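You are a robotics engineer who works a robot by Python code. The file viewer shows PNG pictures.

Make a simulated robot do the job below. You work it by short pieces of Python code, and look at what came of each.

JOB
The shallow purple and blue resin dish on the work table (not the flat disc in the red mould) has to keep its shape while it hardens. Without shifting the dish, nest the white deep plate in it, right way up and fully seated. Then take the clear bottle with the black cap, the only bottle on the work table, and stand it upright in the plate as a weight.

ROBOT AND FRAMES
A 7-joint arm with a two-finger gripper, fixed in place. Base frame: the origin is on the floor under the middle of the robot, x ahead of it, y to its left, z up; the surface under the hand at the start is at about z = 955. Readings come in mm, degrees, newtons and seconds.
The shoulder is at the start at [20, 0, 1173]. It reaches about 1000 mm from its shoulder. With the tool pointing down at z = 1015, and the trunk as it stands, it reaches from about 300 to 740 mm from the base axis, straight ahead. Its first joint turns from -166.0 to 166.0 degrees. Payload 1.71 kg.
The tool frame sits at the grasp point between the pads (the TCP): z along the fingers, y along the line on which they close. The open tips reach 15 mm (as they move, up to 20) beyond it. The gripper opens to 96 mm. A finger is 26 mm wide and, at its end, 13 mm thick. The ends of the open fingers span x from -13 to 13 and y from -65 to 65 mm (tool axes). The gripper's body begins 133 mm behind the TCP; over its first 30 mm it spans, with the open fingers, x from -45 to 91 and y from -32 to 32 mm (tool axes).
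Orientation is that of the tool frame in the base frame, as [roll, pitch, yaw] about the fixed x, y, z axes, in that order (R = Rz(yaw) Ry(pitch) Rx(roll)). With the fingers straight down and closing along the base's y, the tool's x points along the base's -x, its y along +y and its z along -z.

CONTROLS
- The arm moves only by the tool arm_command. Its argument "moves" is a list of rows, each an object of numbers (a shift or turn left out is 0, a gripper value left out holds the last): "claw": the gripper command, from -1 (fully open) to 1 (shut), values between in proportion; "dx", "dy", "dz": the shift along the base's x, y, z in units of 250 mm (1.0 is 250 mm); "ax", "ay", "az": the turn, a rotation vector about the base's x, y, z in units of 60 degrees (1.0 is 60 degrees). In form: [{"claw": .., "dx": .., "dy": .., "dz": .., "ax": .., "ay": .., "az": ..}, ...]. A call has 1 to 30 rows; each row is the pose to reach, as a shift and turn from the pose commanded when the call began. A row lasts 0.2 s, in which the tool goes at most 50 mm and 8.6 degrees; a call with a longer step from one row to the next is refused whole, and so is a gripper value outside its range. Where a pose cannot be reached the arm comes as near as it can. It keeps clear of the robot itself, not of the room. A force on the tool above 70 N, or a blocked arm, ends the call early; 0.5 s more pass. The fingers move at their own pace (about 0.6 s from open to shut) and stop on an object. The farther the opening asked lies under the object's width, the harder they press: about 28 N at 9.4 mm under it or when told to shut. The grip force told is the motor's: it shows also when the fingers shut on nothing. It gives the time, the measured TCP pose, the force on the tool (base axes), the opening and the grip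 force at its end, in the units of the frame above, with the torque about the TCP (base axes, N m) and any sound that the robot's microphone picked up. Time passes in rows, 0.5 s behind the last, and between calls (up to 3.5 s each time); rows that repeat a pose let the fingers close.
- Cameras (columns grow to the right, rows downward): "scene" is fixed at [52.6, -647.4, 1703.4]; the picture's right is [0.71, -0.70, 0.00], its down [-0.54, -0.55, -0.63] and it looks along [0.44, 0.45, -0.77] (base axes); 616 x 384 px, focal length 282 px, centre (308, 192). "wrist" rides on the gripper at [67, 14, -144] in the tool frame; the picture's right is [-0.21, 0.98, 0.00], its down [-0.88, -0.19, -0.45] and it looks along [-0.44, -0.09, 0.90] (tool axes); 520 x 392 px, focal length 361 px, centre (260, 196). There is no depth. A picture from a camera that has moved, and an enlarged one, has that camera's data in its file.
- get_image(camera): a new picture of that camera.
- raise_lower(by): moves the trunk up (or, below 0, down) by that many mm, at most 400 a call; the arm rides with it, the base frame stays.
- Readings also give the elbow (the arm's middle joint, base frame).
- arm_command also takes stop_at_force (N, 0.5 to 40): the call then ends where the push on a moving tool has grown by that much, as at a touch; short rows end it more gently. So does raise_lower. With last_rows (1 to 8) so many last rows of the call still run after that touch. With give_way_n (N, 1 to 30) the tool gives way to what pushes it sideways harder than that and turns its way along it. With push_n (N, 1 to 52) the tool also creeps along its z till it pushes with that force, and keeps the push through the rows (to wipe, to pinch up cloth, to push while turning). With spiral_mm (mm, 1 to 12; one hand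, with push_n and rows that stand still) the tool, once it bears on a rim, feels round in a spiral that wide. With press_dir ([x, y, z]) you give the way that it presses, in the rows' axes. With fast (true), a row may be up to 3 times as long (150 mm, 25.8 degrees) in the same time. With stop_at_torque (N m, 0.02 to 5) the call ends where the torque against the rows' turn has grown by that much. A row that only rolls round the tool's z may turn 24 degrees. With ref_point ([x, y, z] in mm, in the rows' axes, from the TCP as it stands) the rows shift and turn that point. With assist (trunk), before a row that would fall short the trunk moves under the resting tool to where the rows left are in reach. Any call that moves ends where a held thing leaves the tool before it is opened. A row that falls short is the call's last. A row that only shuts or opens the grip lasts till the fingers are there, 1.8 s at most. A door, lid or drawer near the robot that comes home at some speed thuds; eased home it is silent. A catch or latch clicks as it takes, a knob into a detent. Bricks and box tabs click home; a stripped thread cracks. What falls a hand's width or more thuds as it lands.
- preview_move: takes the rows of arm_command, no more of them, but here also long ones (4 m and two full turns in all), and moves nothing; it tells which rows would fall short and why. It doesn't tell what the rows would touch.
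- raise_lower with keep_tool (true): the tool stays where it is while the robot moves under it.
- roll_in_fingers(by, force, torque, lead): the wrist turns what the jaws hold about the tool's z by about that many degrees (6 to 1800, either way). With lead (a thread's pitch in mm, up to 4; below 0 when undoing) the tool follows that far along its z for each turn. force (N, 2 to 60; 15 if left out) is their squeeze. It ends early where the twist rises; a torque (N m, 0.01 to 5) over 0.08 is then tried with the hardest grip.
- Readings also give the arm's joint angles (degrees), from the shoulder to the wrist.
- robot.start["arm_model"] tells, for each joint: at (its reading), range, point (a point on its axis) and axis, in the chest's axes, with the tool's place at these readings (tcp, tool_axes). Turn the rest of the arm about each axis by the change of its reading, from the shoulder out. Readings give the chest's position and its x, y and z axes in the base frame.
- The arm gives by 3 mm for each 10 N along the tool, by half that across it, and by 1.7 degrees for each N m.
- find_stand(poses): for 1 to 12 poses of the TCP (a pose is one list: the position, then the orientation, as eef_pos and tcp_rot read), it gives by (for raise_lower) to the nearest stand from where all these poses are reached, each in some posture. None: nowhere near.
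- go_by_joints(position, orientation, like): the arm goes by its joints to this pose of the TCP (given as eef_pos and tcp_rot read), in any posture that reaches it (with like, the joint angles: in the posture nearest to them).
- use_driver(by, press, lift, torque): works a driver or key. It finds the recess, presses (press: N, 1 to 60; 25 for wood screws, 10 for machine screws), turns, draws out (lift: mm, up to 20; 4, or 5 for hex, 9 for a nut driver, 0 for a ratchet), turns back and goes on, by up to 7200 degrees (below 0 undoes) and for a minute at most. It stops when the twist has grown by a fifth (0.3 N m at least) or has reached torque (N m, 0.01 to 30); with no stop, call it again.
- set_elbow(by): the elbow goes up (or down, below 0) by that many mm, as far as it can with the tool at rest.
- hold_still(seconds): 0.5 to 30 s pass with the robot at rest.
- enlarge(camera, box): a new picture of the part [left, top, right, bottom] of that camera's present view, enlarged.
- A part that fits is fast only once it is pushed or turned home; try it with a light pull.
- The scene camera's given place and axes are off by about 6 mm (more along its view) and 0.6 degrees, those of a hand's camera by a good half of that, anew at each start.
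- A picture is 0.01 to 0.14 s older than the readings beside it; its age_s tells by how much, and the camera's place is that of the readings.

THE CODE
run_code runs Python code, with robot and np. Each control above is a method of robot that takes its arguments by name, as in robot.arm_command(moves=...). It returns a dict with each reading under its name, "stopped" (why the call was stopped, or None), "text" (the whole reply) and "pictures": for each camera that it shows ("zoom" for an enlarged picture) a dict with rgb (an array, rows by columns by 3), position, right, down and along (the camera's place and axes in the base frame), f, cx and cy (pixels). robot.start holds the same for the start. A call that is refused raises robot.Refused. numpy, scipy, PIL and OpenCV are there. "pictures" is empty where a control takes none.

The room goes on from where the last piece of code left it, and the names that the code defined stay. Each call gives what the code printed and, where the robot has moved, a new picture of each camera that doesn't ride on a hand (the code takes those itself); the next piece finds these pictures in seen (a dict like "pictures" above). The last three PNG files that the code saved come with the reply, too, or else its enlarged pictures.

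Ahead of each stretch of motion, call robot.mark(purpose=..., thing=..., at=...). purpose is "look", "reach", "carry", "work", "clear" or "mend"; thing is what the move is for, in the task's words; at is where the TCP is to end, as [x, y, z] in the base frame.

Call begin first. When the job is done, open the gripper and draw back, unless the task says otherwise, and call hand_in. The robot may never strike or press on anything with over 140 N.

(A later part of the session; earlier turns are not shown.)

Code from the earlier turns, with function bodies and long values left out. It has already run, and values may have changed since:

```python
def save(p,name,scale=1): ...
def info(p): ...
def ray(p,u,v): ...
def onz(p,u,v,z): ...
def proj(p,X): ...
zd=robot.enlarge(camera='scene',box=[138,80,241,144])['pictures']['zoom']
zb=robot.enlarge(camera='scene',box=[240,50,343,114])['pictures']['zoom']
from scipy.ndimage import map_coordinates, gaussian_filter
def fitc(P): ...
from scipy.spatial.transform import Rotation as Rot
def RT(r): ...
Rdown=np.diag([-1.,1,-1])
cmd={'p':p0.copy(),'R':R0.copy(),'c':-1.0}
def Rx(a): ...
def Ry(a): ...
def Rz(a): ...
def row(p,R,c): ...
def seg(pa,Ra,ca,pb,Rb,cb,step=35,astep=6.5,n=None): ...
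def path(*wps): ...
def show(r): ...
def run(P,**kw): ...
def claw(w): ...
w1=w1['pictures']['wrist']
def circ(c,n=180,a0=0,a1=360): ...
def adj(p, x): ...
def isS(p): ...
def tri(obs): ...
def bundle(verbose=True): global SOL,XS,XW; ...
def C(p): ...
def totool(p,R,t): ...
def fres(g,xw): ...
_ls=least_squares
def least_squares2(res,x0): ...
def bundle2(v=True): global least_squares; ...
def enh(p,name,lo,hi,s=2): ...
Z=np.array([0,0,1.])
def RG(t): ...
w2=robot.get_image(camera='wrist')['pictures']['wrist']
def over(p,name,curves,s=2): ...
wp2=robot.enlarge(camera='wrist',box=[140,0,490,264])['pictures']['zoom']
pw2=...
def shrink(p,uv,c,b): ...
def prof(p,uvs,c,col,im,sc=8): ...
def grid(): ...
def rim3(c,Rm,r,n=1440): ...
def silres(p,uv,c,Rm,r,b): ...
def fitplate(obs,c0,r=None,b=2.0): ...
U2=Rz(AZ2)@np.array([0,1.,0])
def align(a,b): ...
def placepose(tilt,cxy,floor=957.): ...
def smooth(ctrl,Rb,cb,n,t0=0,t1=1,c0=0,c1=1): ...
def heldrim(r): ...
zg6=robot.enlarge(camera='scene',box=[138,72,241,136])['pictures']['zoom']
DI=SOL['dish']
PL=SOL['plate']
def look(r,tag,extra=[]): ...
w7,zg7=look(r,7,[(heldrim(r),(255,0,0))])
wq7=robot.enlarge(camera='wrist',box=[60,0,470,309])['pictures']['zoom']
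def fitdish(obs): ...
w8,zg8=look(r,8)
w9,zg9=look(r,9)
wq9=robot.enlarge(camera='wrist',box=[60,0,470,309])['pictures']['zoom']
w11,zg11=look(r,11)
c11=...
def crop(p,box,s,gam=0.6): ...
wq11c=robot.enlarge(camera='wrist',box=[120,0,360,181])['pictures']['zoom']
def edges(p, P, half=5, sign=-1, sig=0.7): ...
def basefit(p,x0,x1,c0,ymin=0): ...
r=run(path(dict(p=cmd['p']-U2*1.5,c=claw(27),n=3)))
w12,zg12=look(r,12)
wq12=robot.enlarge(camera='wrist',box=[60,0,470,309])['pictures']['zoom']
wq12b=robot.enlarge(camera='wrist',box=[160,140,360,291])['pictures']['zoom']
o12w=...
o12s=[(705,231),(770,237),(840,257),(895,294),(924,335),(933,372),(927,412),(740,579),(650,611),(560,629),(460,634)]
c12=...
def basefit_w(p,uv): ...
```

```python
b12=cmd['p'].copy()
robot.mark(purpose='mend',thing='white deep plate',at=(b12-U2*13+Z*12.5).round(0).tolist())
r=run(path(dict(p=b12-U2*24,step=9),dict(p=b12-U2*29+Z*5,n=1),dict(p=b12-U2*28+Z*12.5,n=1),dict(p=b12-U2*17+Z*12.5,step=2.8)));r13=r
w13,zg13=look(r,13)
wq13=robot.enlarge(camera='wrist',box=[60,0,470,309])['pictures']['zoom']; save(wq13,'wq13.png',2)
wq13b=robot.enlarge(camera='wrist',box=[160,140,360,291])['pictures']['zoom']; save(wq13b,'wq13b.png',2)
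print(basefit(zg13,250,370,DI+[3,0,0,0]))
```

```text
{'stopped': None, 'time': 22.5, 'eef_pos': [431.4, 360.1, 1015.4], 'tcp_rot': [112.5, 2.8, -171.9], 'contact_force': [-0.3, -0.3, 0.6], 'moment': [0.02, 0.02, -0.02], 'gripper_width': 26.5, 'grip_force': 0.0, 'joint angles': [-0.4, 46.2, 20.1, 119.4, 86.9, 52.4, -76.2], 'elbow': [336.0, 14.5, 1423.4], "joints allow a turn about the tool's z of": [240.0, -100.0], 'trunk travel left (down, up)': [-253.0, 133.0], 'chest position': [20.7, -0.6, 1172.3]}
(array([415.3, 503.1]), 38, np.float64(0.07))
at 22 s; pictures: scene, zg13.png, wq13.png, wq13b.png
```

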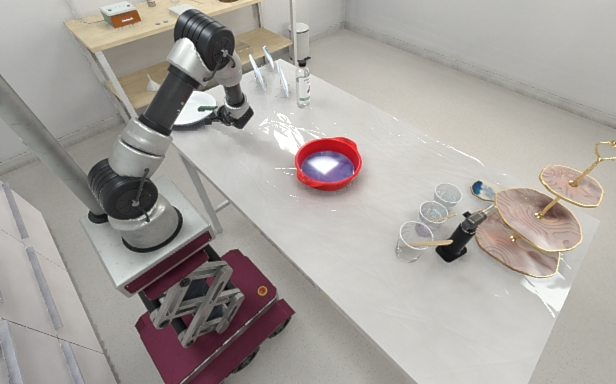

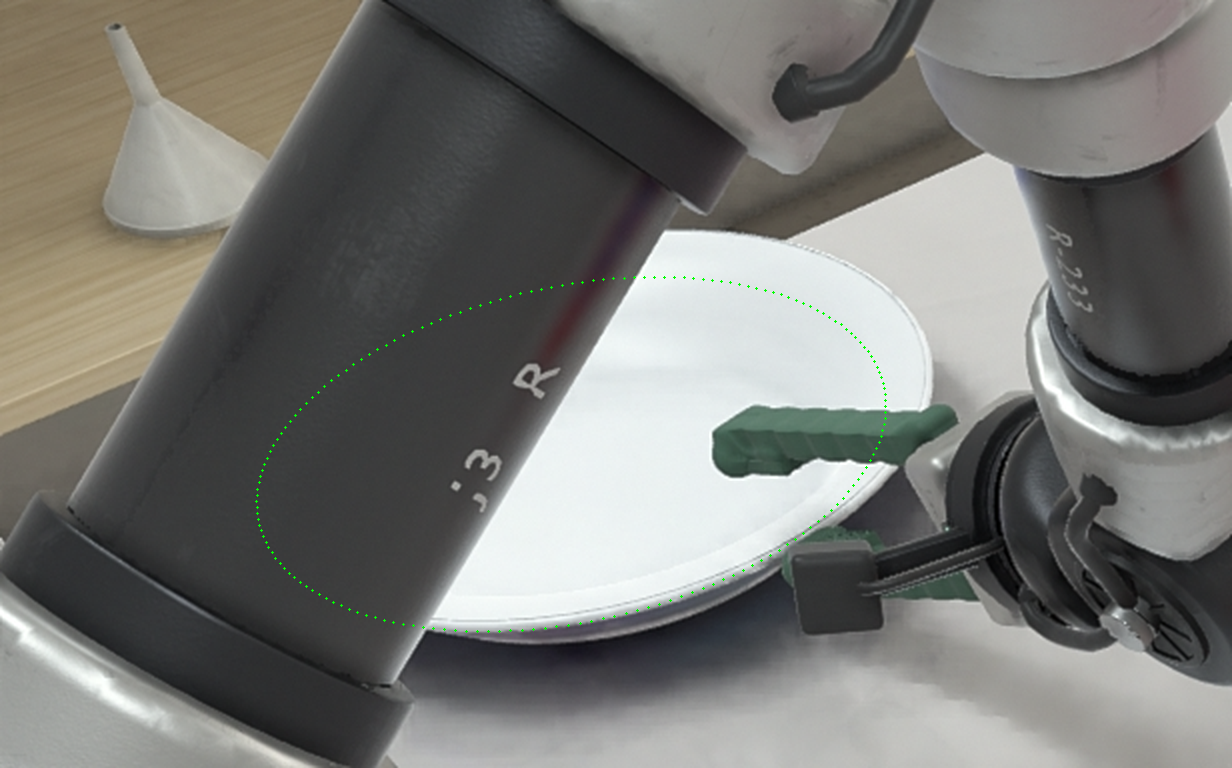

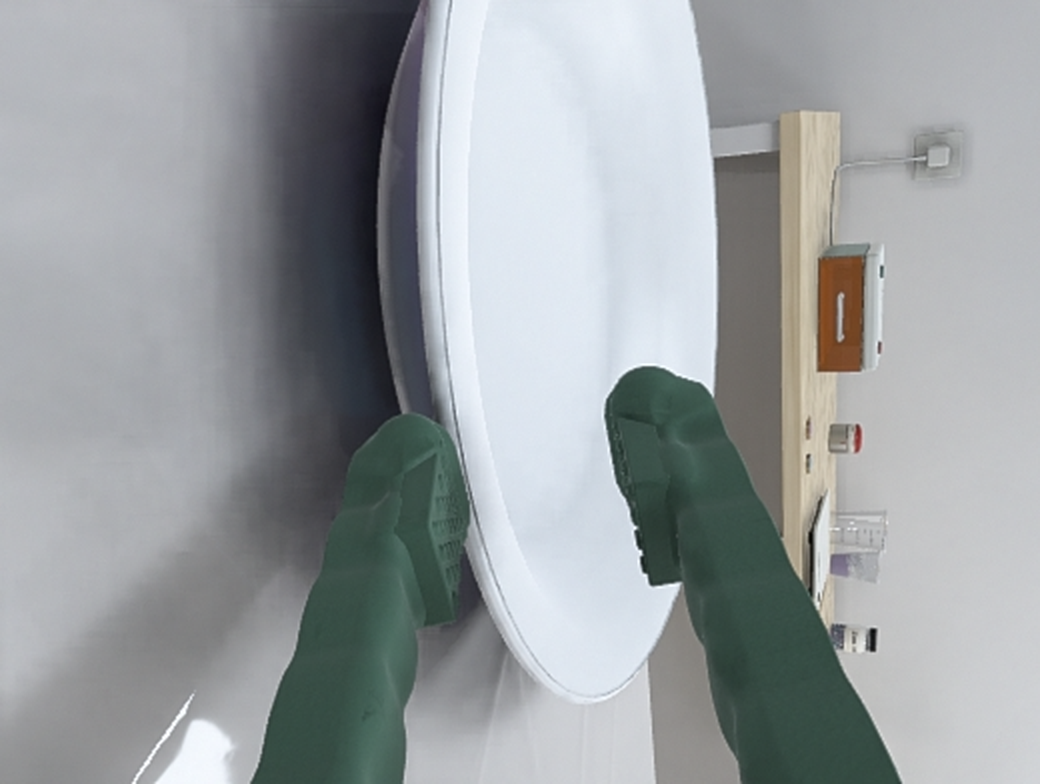

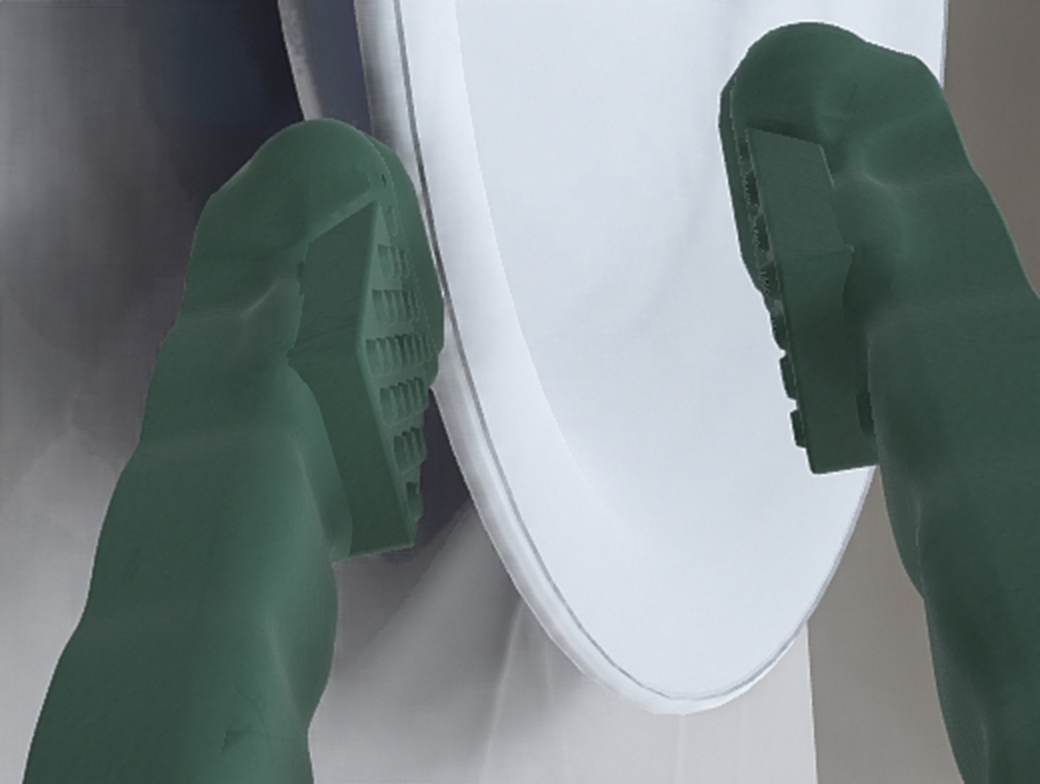

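```python
def platefit_s(p,boxes,c0,z=993.5,half=5):
    P=circ([c0[0],c0[1],z,PL[3]+2.5],240);E=edges(p,P,half=half)
    ok=np.zeros(len(E),bool)
    for x0,y0,x1,y1 in boxes: ok|=(E[:,0]*2>x0)&(E[:,0]*2<x1)&(E[:,1]*2>y0)&(E[:,1]*2<y1)
    uv=E[ok,:2]
    s=_ls(lambda x:silres(p,uv,np.r_[x,z],np.eye(3),PL[3],2),np.array(c0[:2]),loss='soft_l1',f_scale=.3)
    return np.round(s.x,1),len(uv),np.sqrt((s.fun**2).mean()).round(2)
BX=[(715,200,960,385),(470,560,740,660)]
print(platefit_s(zg12,BX,c12),platefit_s(zg13,BX,c12))
r=run(path(dict(p=cmd['p']+U2*4.5+Z*0.5,n=2)));r14=r
w14,zg14=look(r,14)
wq14b=robot.enlarge(camera='wrist',box=[160,140,360,291])['pictures']['zoom']; save(wq14b,'wq14b.png',2)
print('dish',basefit(zg14,250,370,DI+[3,0,0,0]),'plate',platefit_s(zg14,BX,c12+U2*3))
```

```text
(array([414.6, 493.2]), 77, np.float64(1.02)) (array([414.6, 493.2]), 77, np.float64(1.01))
{'stopped': None, 'time': 23.2, 'eef_pos': [433.3, 364.6, 1015.5], 'tcp_rot': [112.5, 2.8, -171.8], 'contact_force': [0.3, 0.5, -0.1], 'moment': [0.03, 0.01, 0.0], 'gripper_width': 26.5, 'grip_force': 0.1, 'joint angles': [-0.9, 46.4, 20.3, 119.1, 87.4, 52.0, -76.1], 'elbow': [335.6, 18.2, 1423.7], "joints allow a turn about the tool's z of": [240.0, -100.0], 'trunk travel left (down, up)': [-253.0, 133.0], 'chest position': [20.7, -0.5, 1172.3]}
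dish (array([415.2, 503.1]), 38, np.float64(0.07)) plate (array([414.7, 493.4]), 76, np.float64(0.79))
at 23 s; pictures: scene, w14.png, zg14.png, wq14b.png
```

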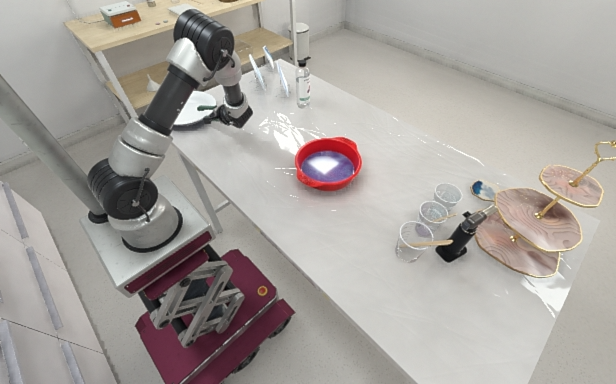

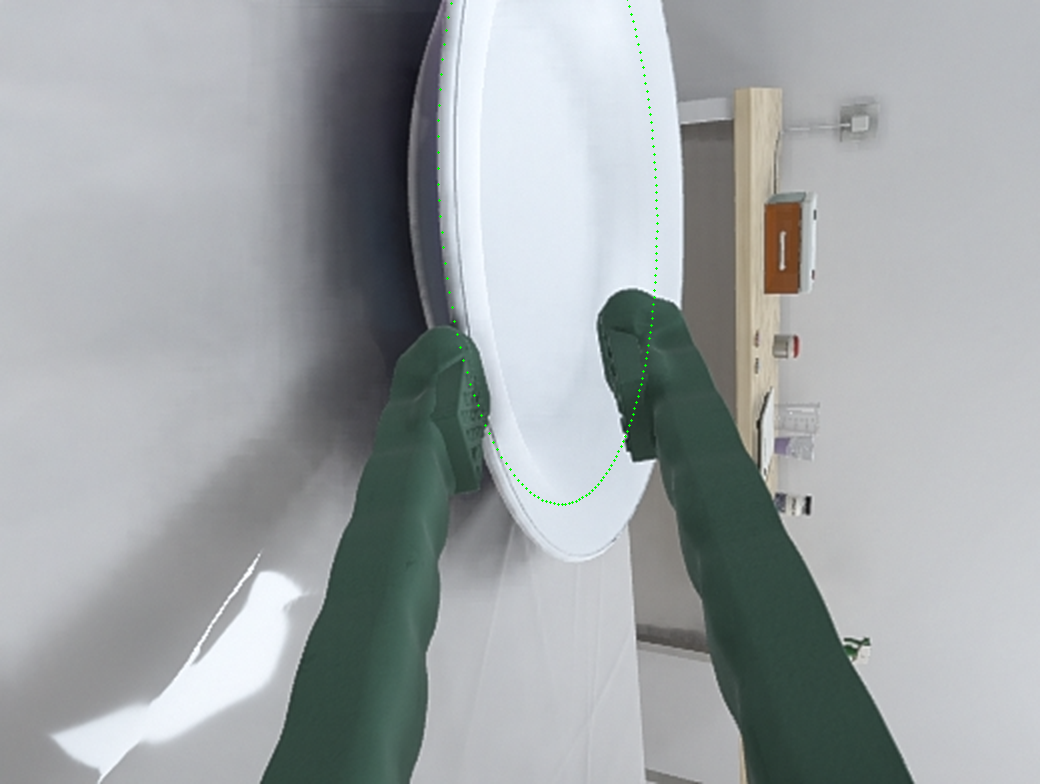

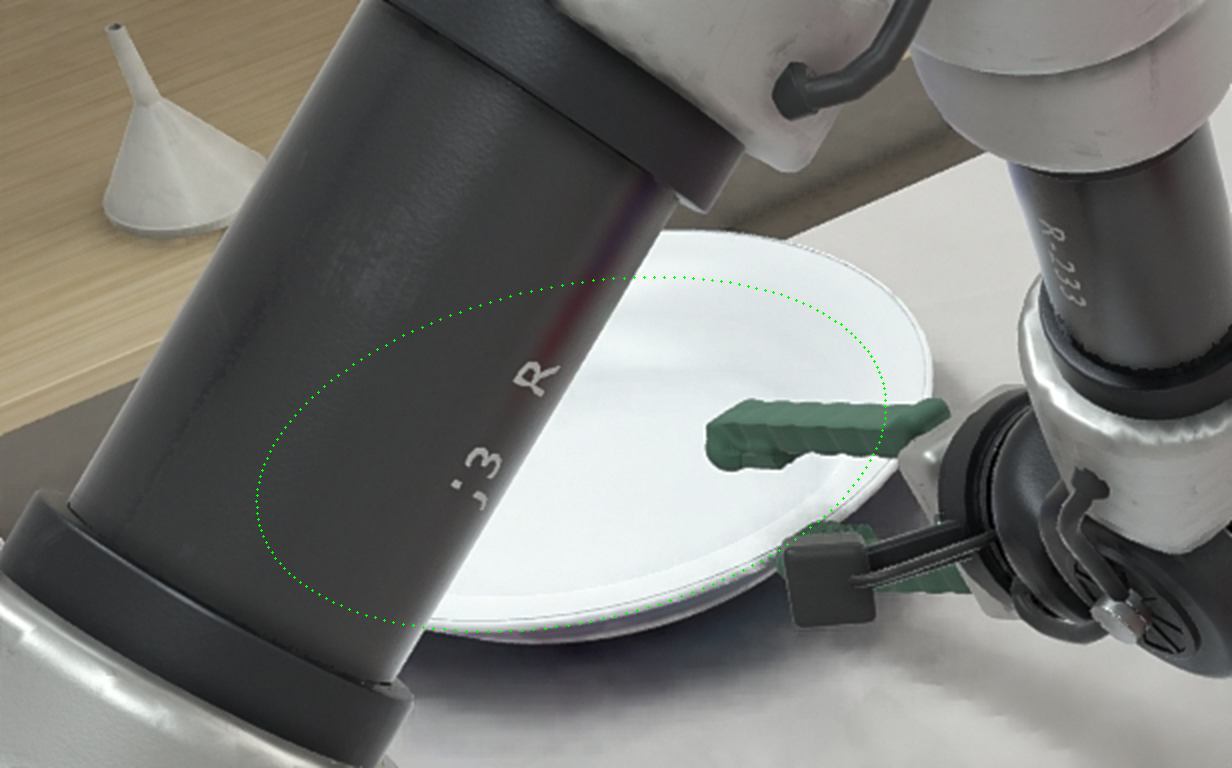

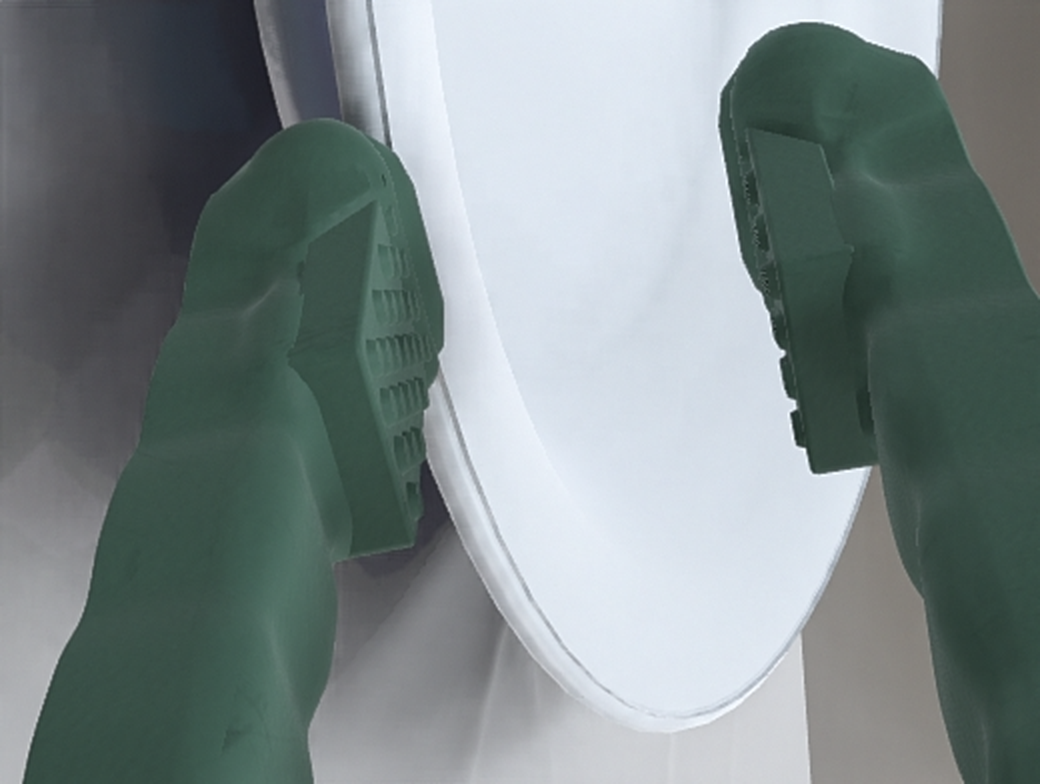

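```python
r=run(path(dict(p=cmd['p']+U2*5.5-Z*0.5,n=2)));r15=r
w15,zg15=look(r,15)
wq15b=robot.enlarge(camera='wrist',box=[160,140,360,291])['pictures']['zoom']; save(wq15b,'wq15b.png',2)
print('dish',basefit(zg15,250,365,DI+[3,0,0,0]),'plate',platefit_s(zg15,BX,c12+U2*3))
```

```text
{'stopped': None, 'time': 24.1, 'eef_pos': [431.4, 370.4, 1014.9], 'tcp_rot': [112.5, 2.8, -171.8], 'contact_force': [-0.4, -0.1, 0.5], 'moment': [0.02, 0.01, 0.03], 'gripper_width': 27.0, 'grip_force': 0.1, 'joint angles': [-1.4, 46.6, 20.6, 118.8, 87.9, 51.6, -76.2], 'elbow': [338.7, 22.2, 1425.9], "joints allow a turn about the tool's z of": [240.0, -100.0], 'trunk travel left (down, up)': [-253.0, 133.0], 'chest position': [20.7, -0.6, 1172.3]}
dish (array([415.2, 503.1]), 36, np.float64(0.07)) plate (array([414.3, 497. ]), 76, np.float64(0.83))
at 24 s; pictures: scene, w15.png, zg15.png, wq15b.png
```

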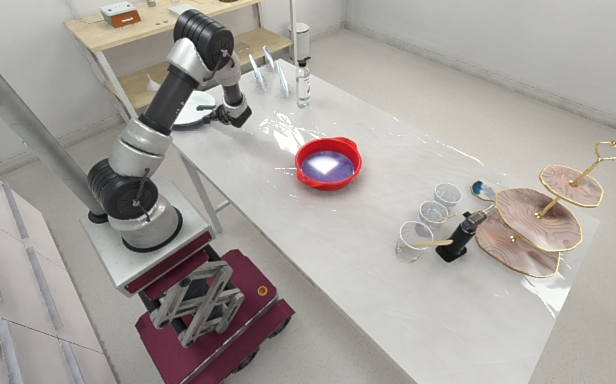

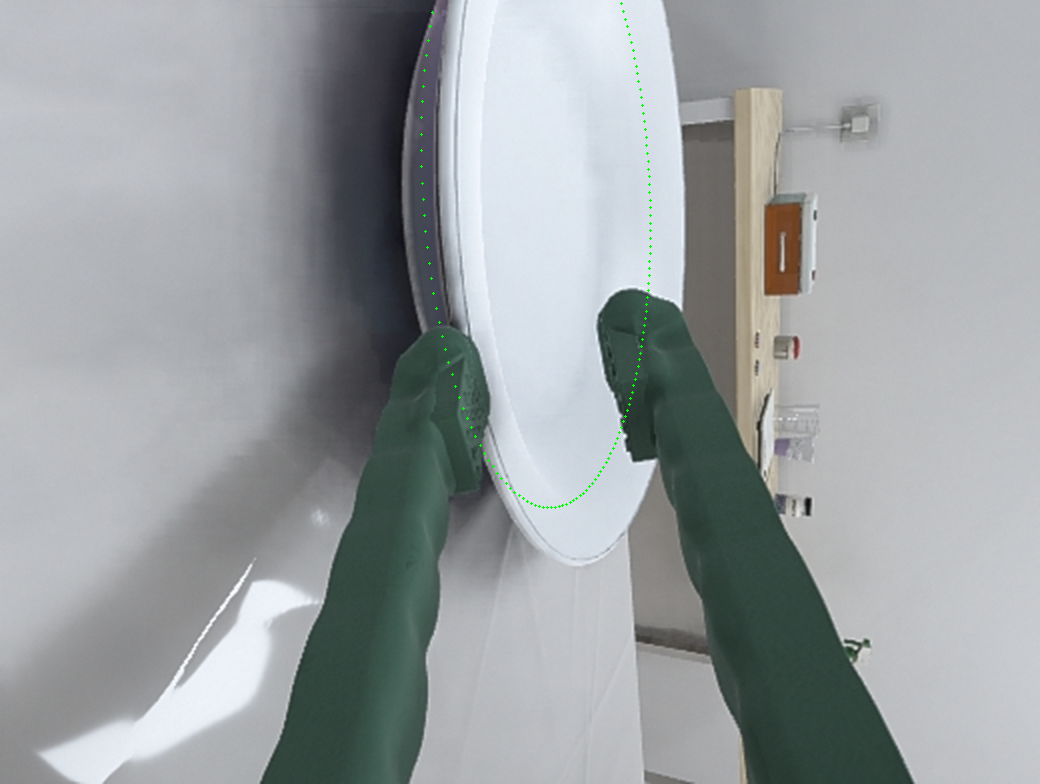

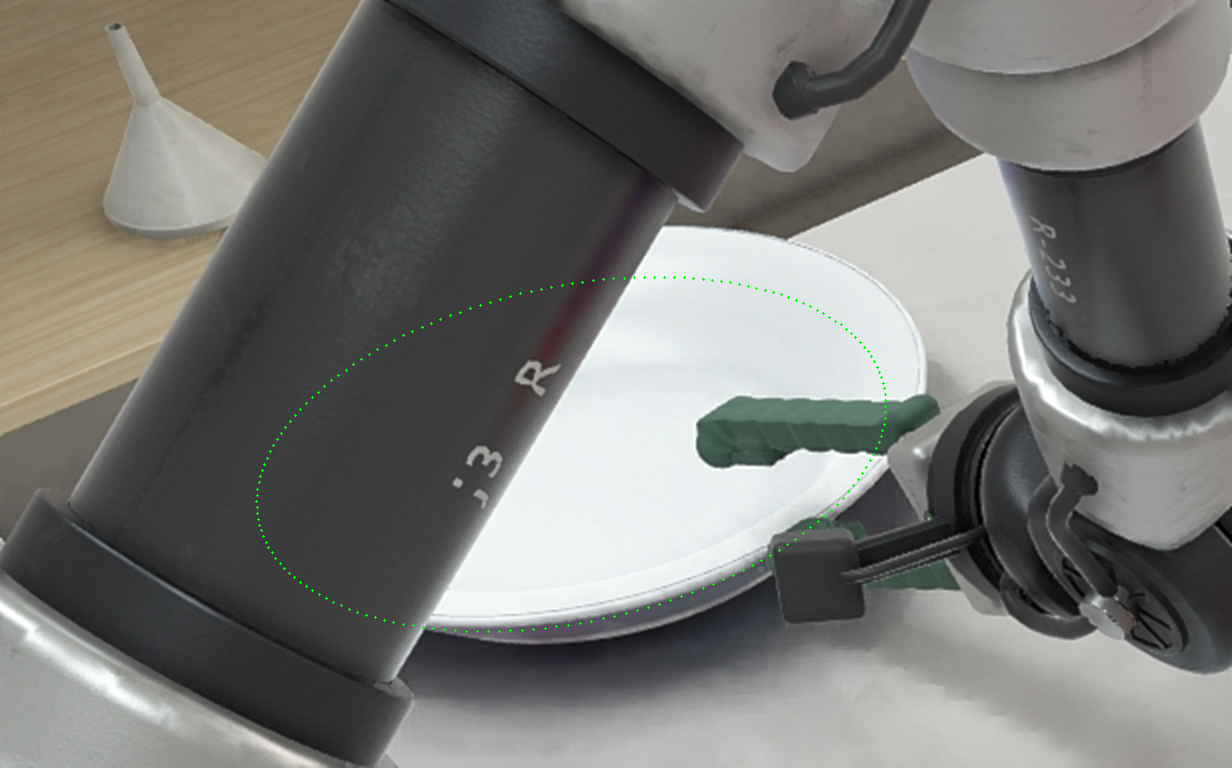

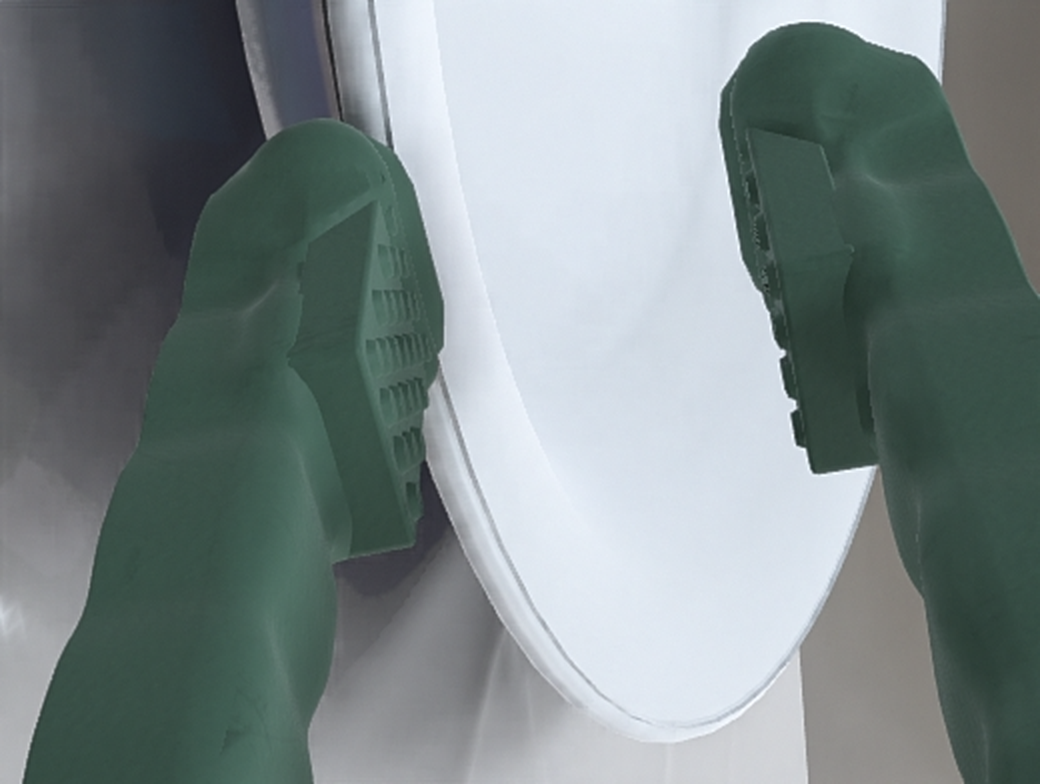

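```python
r=run(path(dict(p=cmd['p']+U2*4.3,n=2)));r16=r
zg16=robot.enlarge(camera='scene',box=[138,72,241,136])['pictures']['zoom']
print('dish',basefit(zg16,250,362,DI+[3,0,0,0]),'plate',platefit_s(zg16,BX,c12+U2*8))
zb16=robot.enlarge(camera='scene',box=[240,50,343,114])['pictures']['zoom']
BC=SOL['captop']
over(zb16,'zb16.png',[(circ([BC[0],BC[1],953,29],40),(255,0,0)),(circ([BC[0],BC[1],1110,29],40),(255,0,0)),(circ([BC[0],BC[1],BC[2],16],40),(255,0,0))])
for u,v in [(418,576),(608,562),(411,495),(597,482)]: print(onz(C(zb),u/2,v/2,952))
print('tile top',tri([(C(zb),443,137),(C(w2),874,506)]),'tile near low corner',[onz(C(zb),576/2,563/2,z).round() for z in(965,975,985)])
print(tri([(C(zb),443,137),(C(w1),1005,645)]))
```

```text
{'stopped': None, 'time': 24.7, 'eef_pos': [430.7, 374.7, 1014.9], 'tcp_rot': [112.5, 2.8, -171.8], 'contact_force': [0.5, -0.2, -0.9], 'moment': [-0.02, 0.0, 0.0], 'gripper_width': 27.0, 'grip_force': 0.5, 'joint angles': [-1.8, 46.7, 20.8, 118.7, 88.4, 51.3, -76.2], 'elbow': [337.2, 22.3, 1424.4], "joints allow a turn about the tool's z of": [240.0, -100.0], 'trunk travel left (down, up)': [-253.0, 133.0], 'chest position': [20.8, -0.6, 1172.3]}
dish (array([415.4, 503.1]), 35, np.float64(0.08)) plate (array([413.9, 501.2]), 76, np.float64(0.58))
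[772.37058334 329.91556138 952.        ]
[832.89335872 284.33866823 952.        ]
[808.50455286 377.66644401 952.        ]
[869.2278951  331.59047927 952.        ]
tile top [ 842.22619722  376.9881819  1087.69695436] tile near low corner [array([810., 276., 965.]), array([800., 264., 975.]), array([789., 251., 985.])]
[ 840.09537972  375.93782529 1089.13143234]
at 25 s; pictures: scene, zb16.png
```

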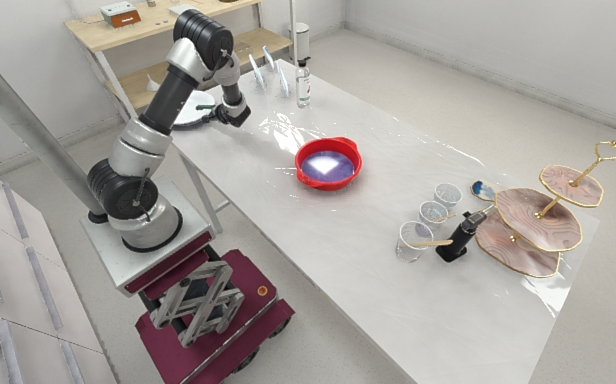

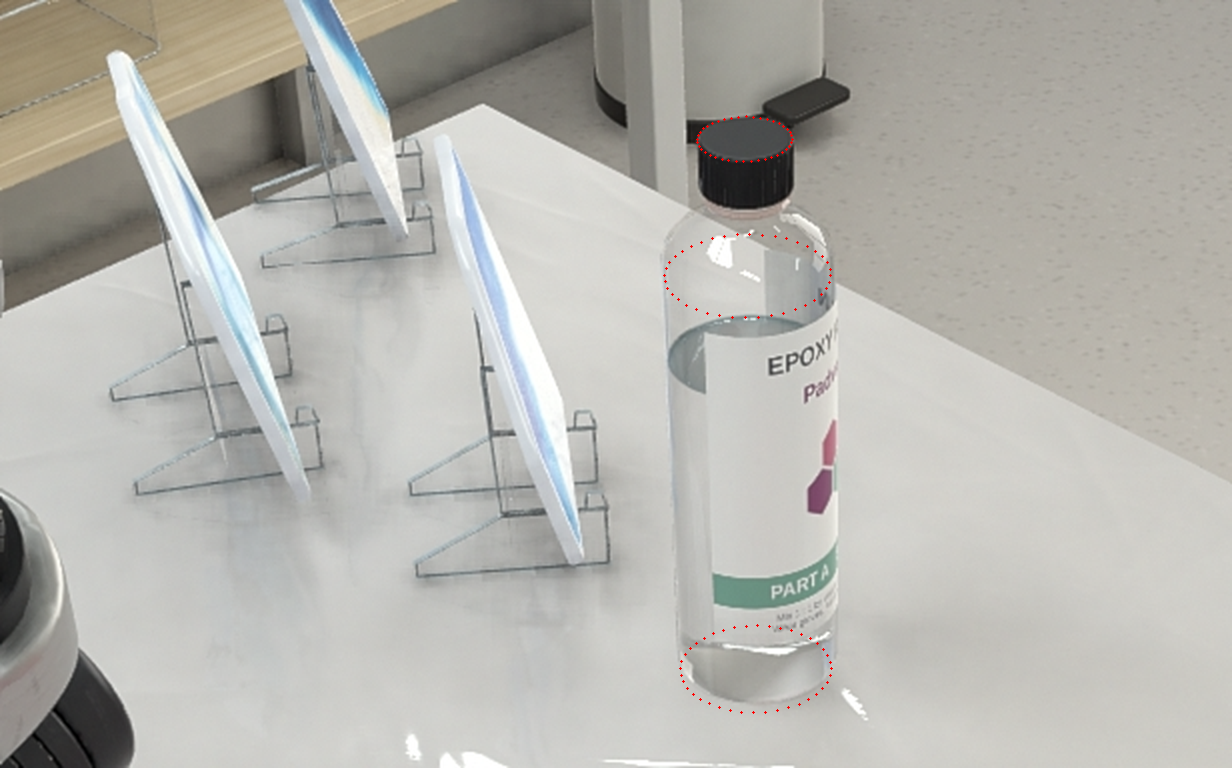

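```python
def RB(az,dip=35): return Rz(az)@Ry(-(90-dip))@Rdown
Rb=RB(11);print(Rb.round(2))
Hb=Rz(11)@np.array([1.,0,0])
gb=np.r_[BC[:2],1072]+Hb*3
preb=gb-Rb[:,2]*105
P1=path(dict(p=cmd['p']-U2*10,n=1),dict(p=cmd['p']-U2*30+Z*5,n=1))
sv=dict(cmd);cmd['p'],cmd['R'],cmd['c']=P1[-1]
P2=smooth([cmd['p']-U2*90+Z*45,preb-Hb*130+Z*5,preb],Rb,-1.0,15,c0=0.1,c1=0.8)
cmd.update(sv)
print(np.round([x[0] for x in P2]), np.degrees(Rot.from_matrix(Rb@cmd['R'].T).magnitude()))
PC=np.array([414.2,501.5]);Hp=Rz(48)@np.array([1.,0,0]);gp=np.r_[PC,1072+11]+Hp*3
print(robot.preview_move(moves=[row(*x) for x in P1+P2]+[row(gb,Rb,-1),row(gb+Z*40,Rb,1),row(gb+[-150,20,110],RB(17),1),row(gp+Z*80,RB(48),1),row(gp,RB(48),1)])['text'])
```

```text
[[-0.56 -0.19  0.8 ]
 [-0.11  0.98  0.16]
 [-0.82  0.   -0.57]]
[[ 439.  334. 1025.]
 [ 446.  315. 1035.]
 [ 459.  292. 1048.]
 [ 477.  271. 1060.]
 [ 497.  252. 1072.]
 [ 518.  234. 1083.]
 [ 542.  218. 1093.]
 [ 567.  204. 1102.]
 [ 593.  192. 1111.]
 [ 620.  182. 1118.]
 [ 648.  175. 1124.]
 [ 677.  170. 1129.]
 [ 707.  169. 1132.]
 [ 730.  171. 1132.]
 [ 742.  173. 1132.]] 82.39096672084462
would fall short: row 22 (row 22: the arm would meet the robot's body; short by 24.0 mm and 0.0 degrees; another posture of the arm reaches the last pose; with assist the robot looks for a place from which the rows are in reach)
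at 25 s; pictures: scene
```

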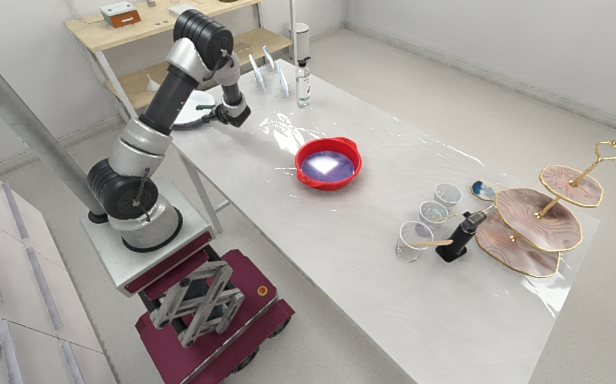

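```python
def plan_reach(dip,az=11):
    Rb=RB(az,dip);Hb=Rz(az)@np.array([1.,0,0]);gb=np.r_[BC[:2],1072]+Hb*3;preb=gb-Rb[:,2]*105
    P1=path(dict(p=cmd['p']-U2*10,n=1),dict(p=cmd['p']-U2*30+Z*5,n=1))
    sv=dict(cmd);cmd['p'],cmd['R'],cmd['c']=P1[-1]
    P2=smooth([cmd['p']-U2*90+Z*45,preb-Hb*130+Z*5,preb],Rb,-1.0,15,c0=0.1,c1=0.8)
    cmd.update(sv);return P1+P2,gb,Rb
for dip in(25,35,45):
    Pp,gb,Rb=plan_reach(dip)
    for az in(25,35,48,60,72):
        gp=np.r_[PC,1072+8]
        t=robot.preview_move(moves=[row(*x) for x in Pp]+[row(gb,Rb,-1),row(gb+Z*40,Rb,1),row(gb+[-150,20,80],RB(17,dip),1),row(gp+Z*70,RB(az,dip),1),row(gp,RB(az,dip),1),row(gp-RB(az,dip)[:,2]*110,RB(az,dip),1)])['text']
        print(dip,az,t[:260])
```

```text
25 25 would fall short: row 21, 22, 23 (row 21: the arm would meet the robot's body; short by 159.0 mm and 3.0 degrees; another posture of the arm reaches the last pose; with assist the robot looks for a place from which the rows are in reach)
25 35 would fall short: row 21, 22, 23 (row 21: the arm would meet the robot's body; short by 159.0 mm and 8.0 degrees; another posture of the arm reaches the last pose; with assist the robot looks for a place from which the rows are in reach)
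25 48 would fall short: row 21, 22, 23 (row 21: the arm would meet the robot's body; short by 20.0 mm and 2.0 degrees; another posture of the arm reaches the last pose; with assist the robot looks for a place from which the rows are in reach)
25 60 every row is in reach
25 72 every row is in reach
35 25 would fall short: row 21, 22, 23 (row 21: the arm would meet the robot's body; short by 146.0 mm and 3.0 degrees; another posture of the arm reaches the last pose; with assist the robot looks for a place from which the rows are in reach)
35 35 would fall short: row 21, 22, 23 (row 21: the arm would meet the robot's body; short by 99.0 mm and 4.0 degrees; another posture of the arm reaches the last pose; with assist the robot looks for a place from which the rows are in reach)
35 48 would fall short: row 21, 23 (row 21: the arm would meet the robot's body; short by 66.0 mm and 5.0 degrees; another posture of the arm reaches the last pose; with assist the robot looks for a place from which the rows are in reach)
35 60 every row is in reach
35 72 every row is in reach
45 25 every row is in reach
45 35 every row is in reach
45 48 every row is in reach
45 60 every row is in reach
45 72 every row is in reach
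at 25 s; pictures: scene
```

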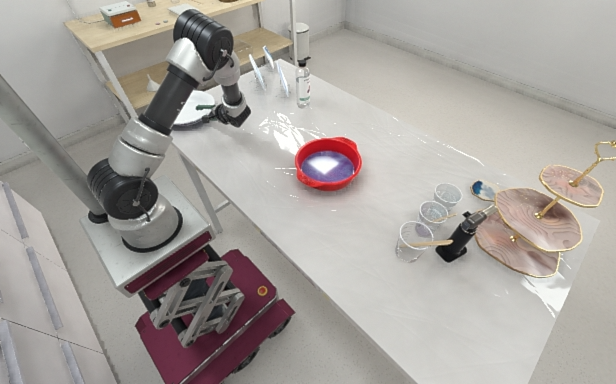

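```python
Pp,gb,Rb=plan_reach(45)
robot.mark(purpose='reach',thing='clear bottle with the black cap',at=gb.round(0).tolist())
r=run(Pp);r17=r
w17=robot.get_image(camera='wrist')['pictures']['wrist']
BCURV=[(circ([BC[0],BC[1],953,29],40),(255,0,0)),(circ([BC[0],BC[1],1072,30],40),(255,0,0)),(circ([BC[0],BC[1],BC[2],16],40),(255,0,0))]
over(w17,'w17.png',BCURV)
zg17=robot.enlarge(camera='scene',box=[138,72,241,136])['pictures']['zoom'];over(zg17,'zg17.png',[(circ(DI),(0,255,0)),(circ([413.9,501.2,993.5,125]),(255,0,0))])
print(cmd['p'])
```

```text
{'stopped': None, 'time': 28.6, 'eef_pos': [752.0, 176.9, 1148.4], 'tcp_rot': [179.8, 45.1, -169.2], 'contact_force': [0.6, -0.2, 0.6], 'moment': [0.04, -0.03, -0.01], 'gripper_width': 96.0, 'grip_force': 0.0, 'joint angles': [-30.0, 33.8, -22.2, 91.3, 38.4, 13.0, -28.7], 'elbow': [249.5, 115.3, 1488.5], "joints allow a turn about the tool's z of": [220.0, -230.0], 'trunk travel left (down, up)': [-253.0, 133.0], 'chest position': [20.8, -0.7, 1172.4]}
[ 753.06845109  174.75577904 1146.24621202]
at 29 s; pictures: scene, w17.png, zg17.png
```

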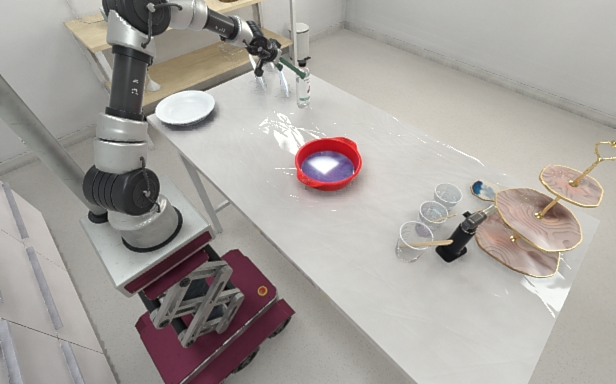

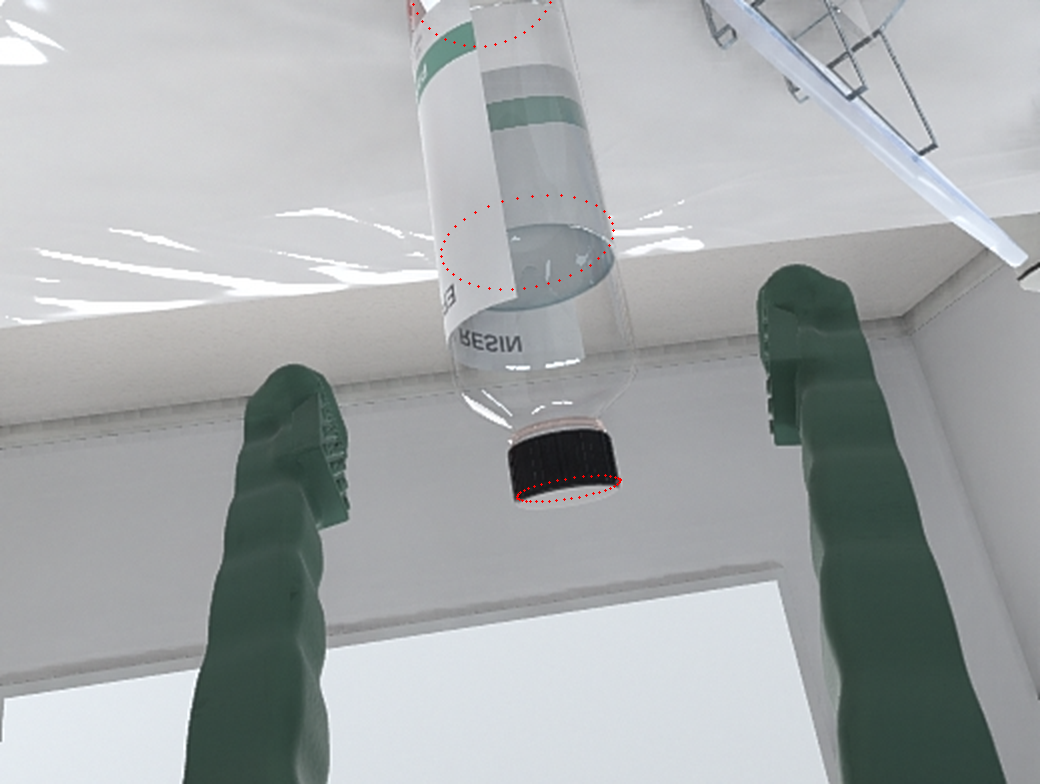

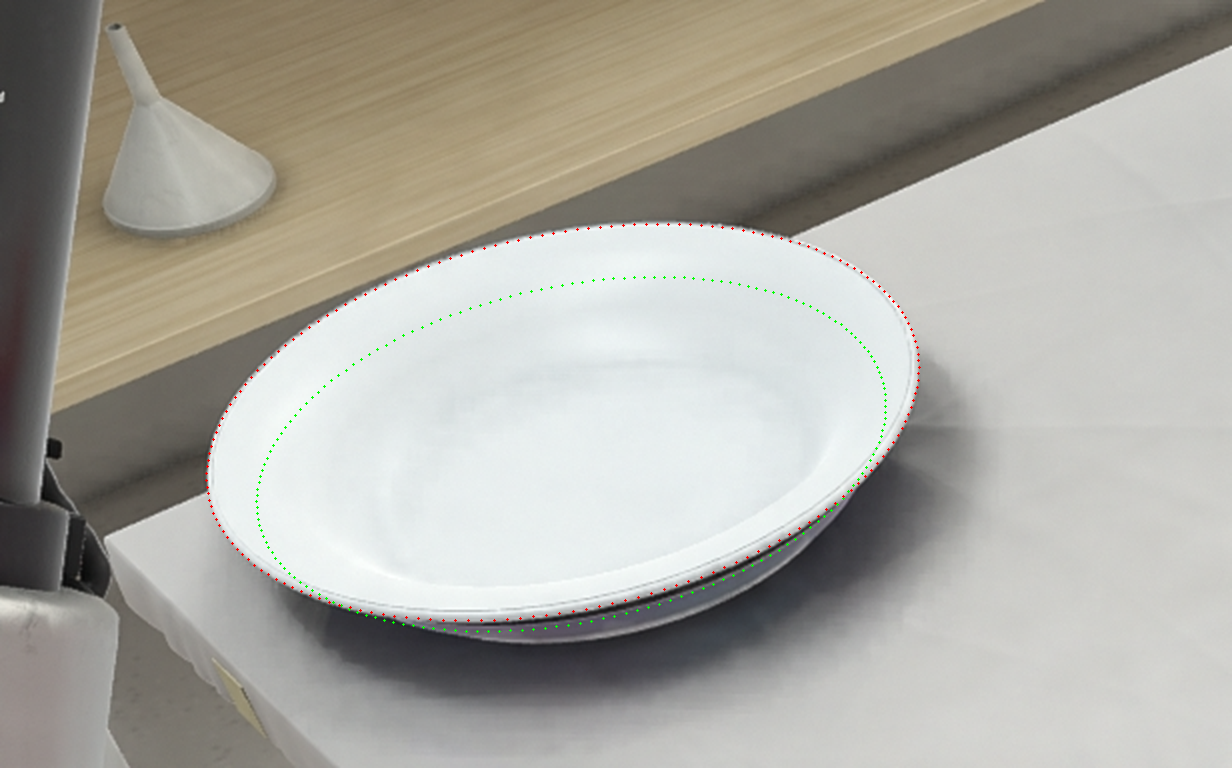

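```python
print('dish',basefit(zg17,235,400,DI+[3,0,0,0]),'at start',basefit(zg6,235,372,DI),basefit(zd,235,390,DI))
r=run(smooth([gb-[0,0.7,0]],Rb,-1.0,6));r18=r
w18=robot.get_image(camera='wrist')['pictures']['wrist'];over(w18,'w18.png',BCURV)
zb18=robot.enlarge(camera='scene',box=[240,50,343,114])['pictures']['zoom'];save(zb18,'zb18.png',2)
```

```text
dish (array([415.3, 503.5]), 55, np.float64(0.08)) at start (array([412.3, 502.8]), 44, np.float64(0.09)) (array([412.2, 502.8]), 51, np.float64(0.06))
{'stopped': None, 'time': 30.9, 'eef_pos': [823.9, 189.2, 1073.0], 'tcp_rot': [180.0, 45.2, -169.1], 'contact_force': [-0.7, 0.4, 0.9], 'moment': [0.0, -0.04, 0.02], 'gripper_width': 96.0, 'grip_force': 0.1, 'joint angles': [-25.5, 48.6, -19.8, 76.1, 42.7, 13.7, -30.5], 'elbow': [320.7, 127.1, 1409.4], "joints allow a turn about the tool's z of": [220.0, -220.0], 'trunk travel left (down, up)': [-253.0, 133.0], 'chest position': [20.4, -0.3, 1172.8]}
at 31 s; pictures: scene, w18.png, zb18.png
```

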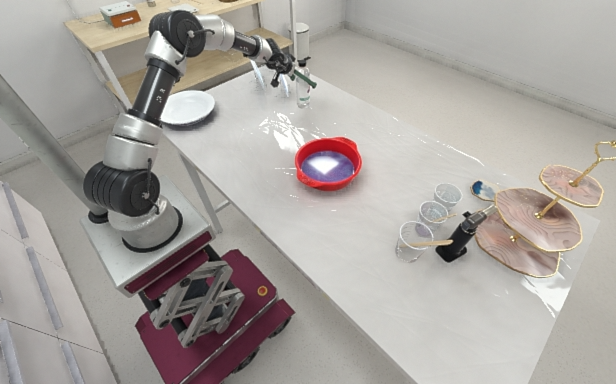

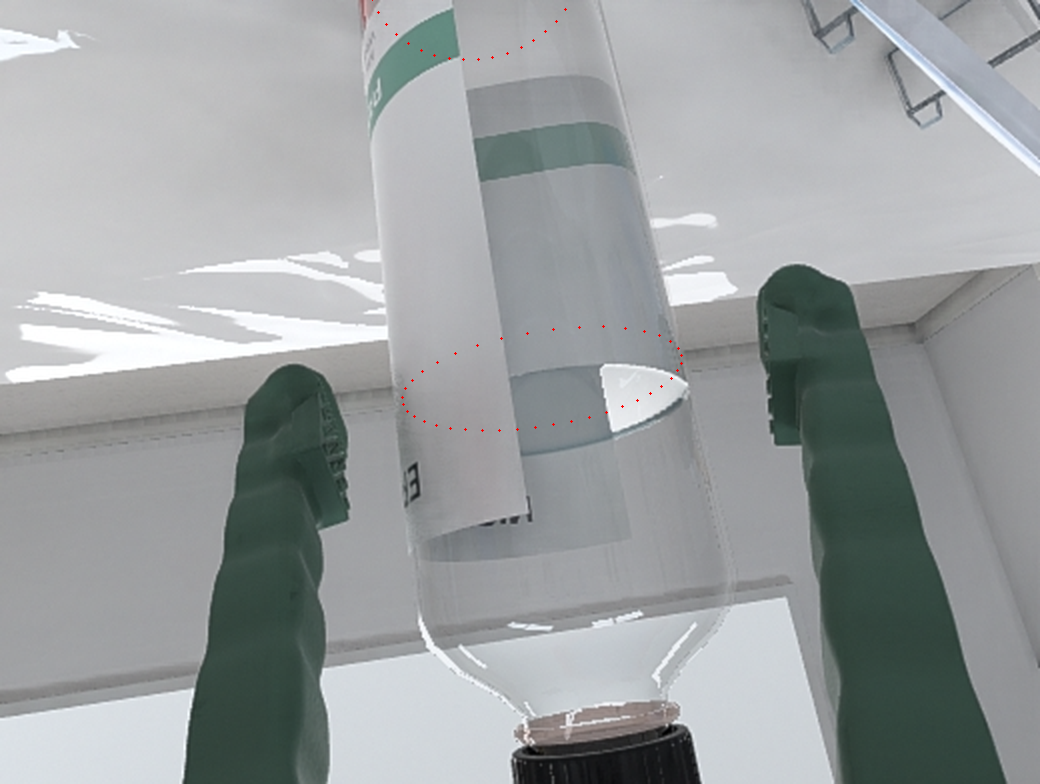

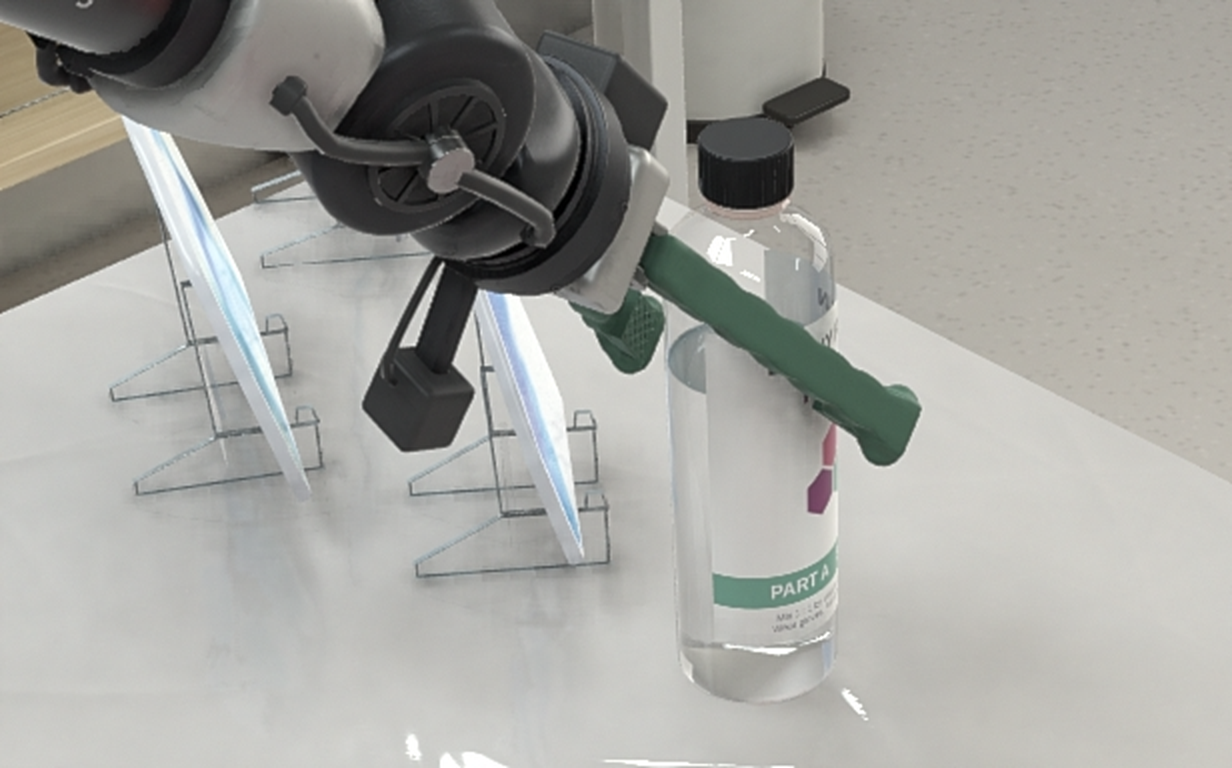

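```python
r=run(path(dict(c=claw(70),n=1),dict(c=claw(45),n=2)));r19=r
w19=robot.get_image(camera='wrist')['pictures']['wrist'];save(w19,'w19.png',2)
zb19=robot.enlarge(camera='scene',box=[240,50,343,114])['pictures']['zoom'];save(zb19,'zb19.png',2)
```

```text
{'stopped': None, 'time': 32.1, 'eef_pos': [823.5, 189.0, 1073.1], 'tcp_rot': [179.8, 45.0, -169.0], 'contact_force': [0.2, 0.2, 1.2], 'mean force': [0.01, -0.28, 0.27], 'moment': [-0.04, 0.07, -0.03], 'gripper_width': 66.5, 'grip_force': 27.4, 'joint angles': [-25.1, 48.5, -19.3, 76.3, 42.8, 13.6, -30.9], 'elbow': [319.4, 126.1, 1414.1], "joints allow a turn about the tool's z of": [220.0, -220.0], 'trunk travel left (down, up)': [-253.0, 133.0], 'chest position': [20.2, -0.5, 1172.8]}
at 32 s; pictures: scene, w19.png, zb19.png
```

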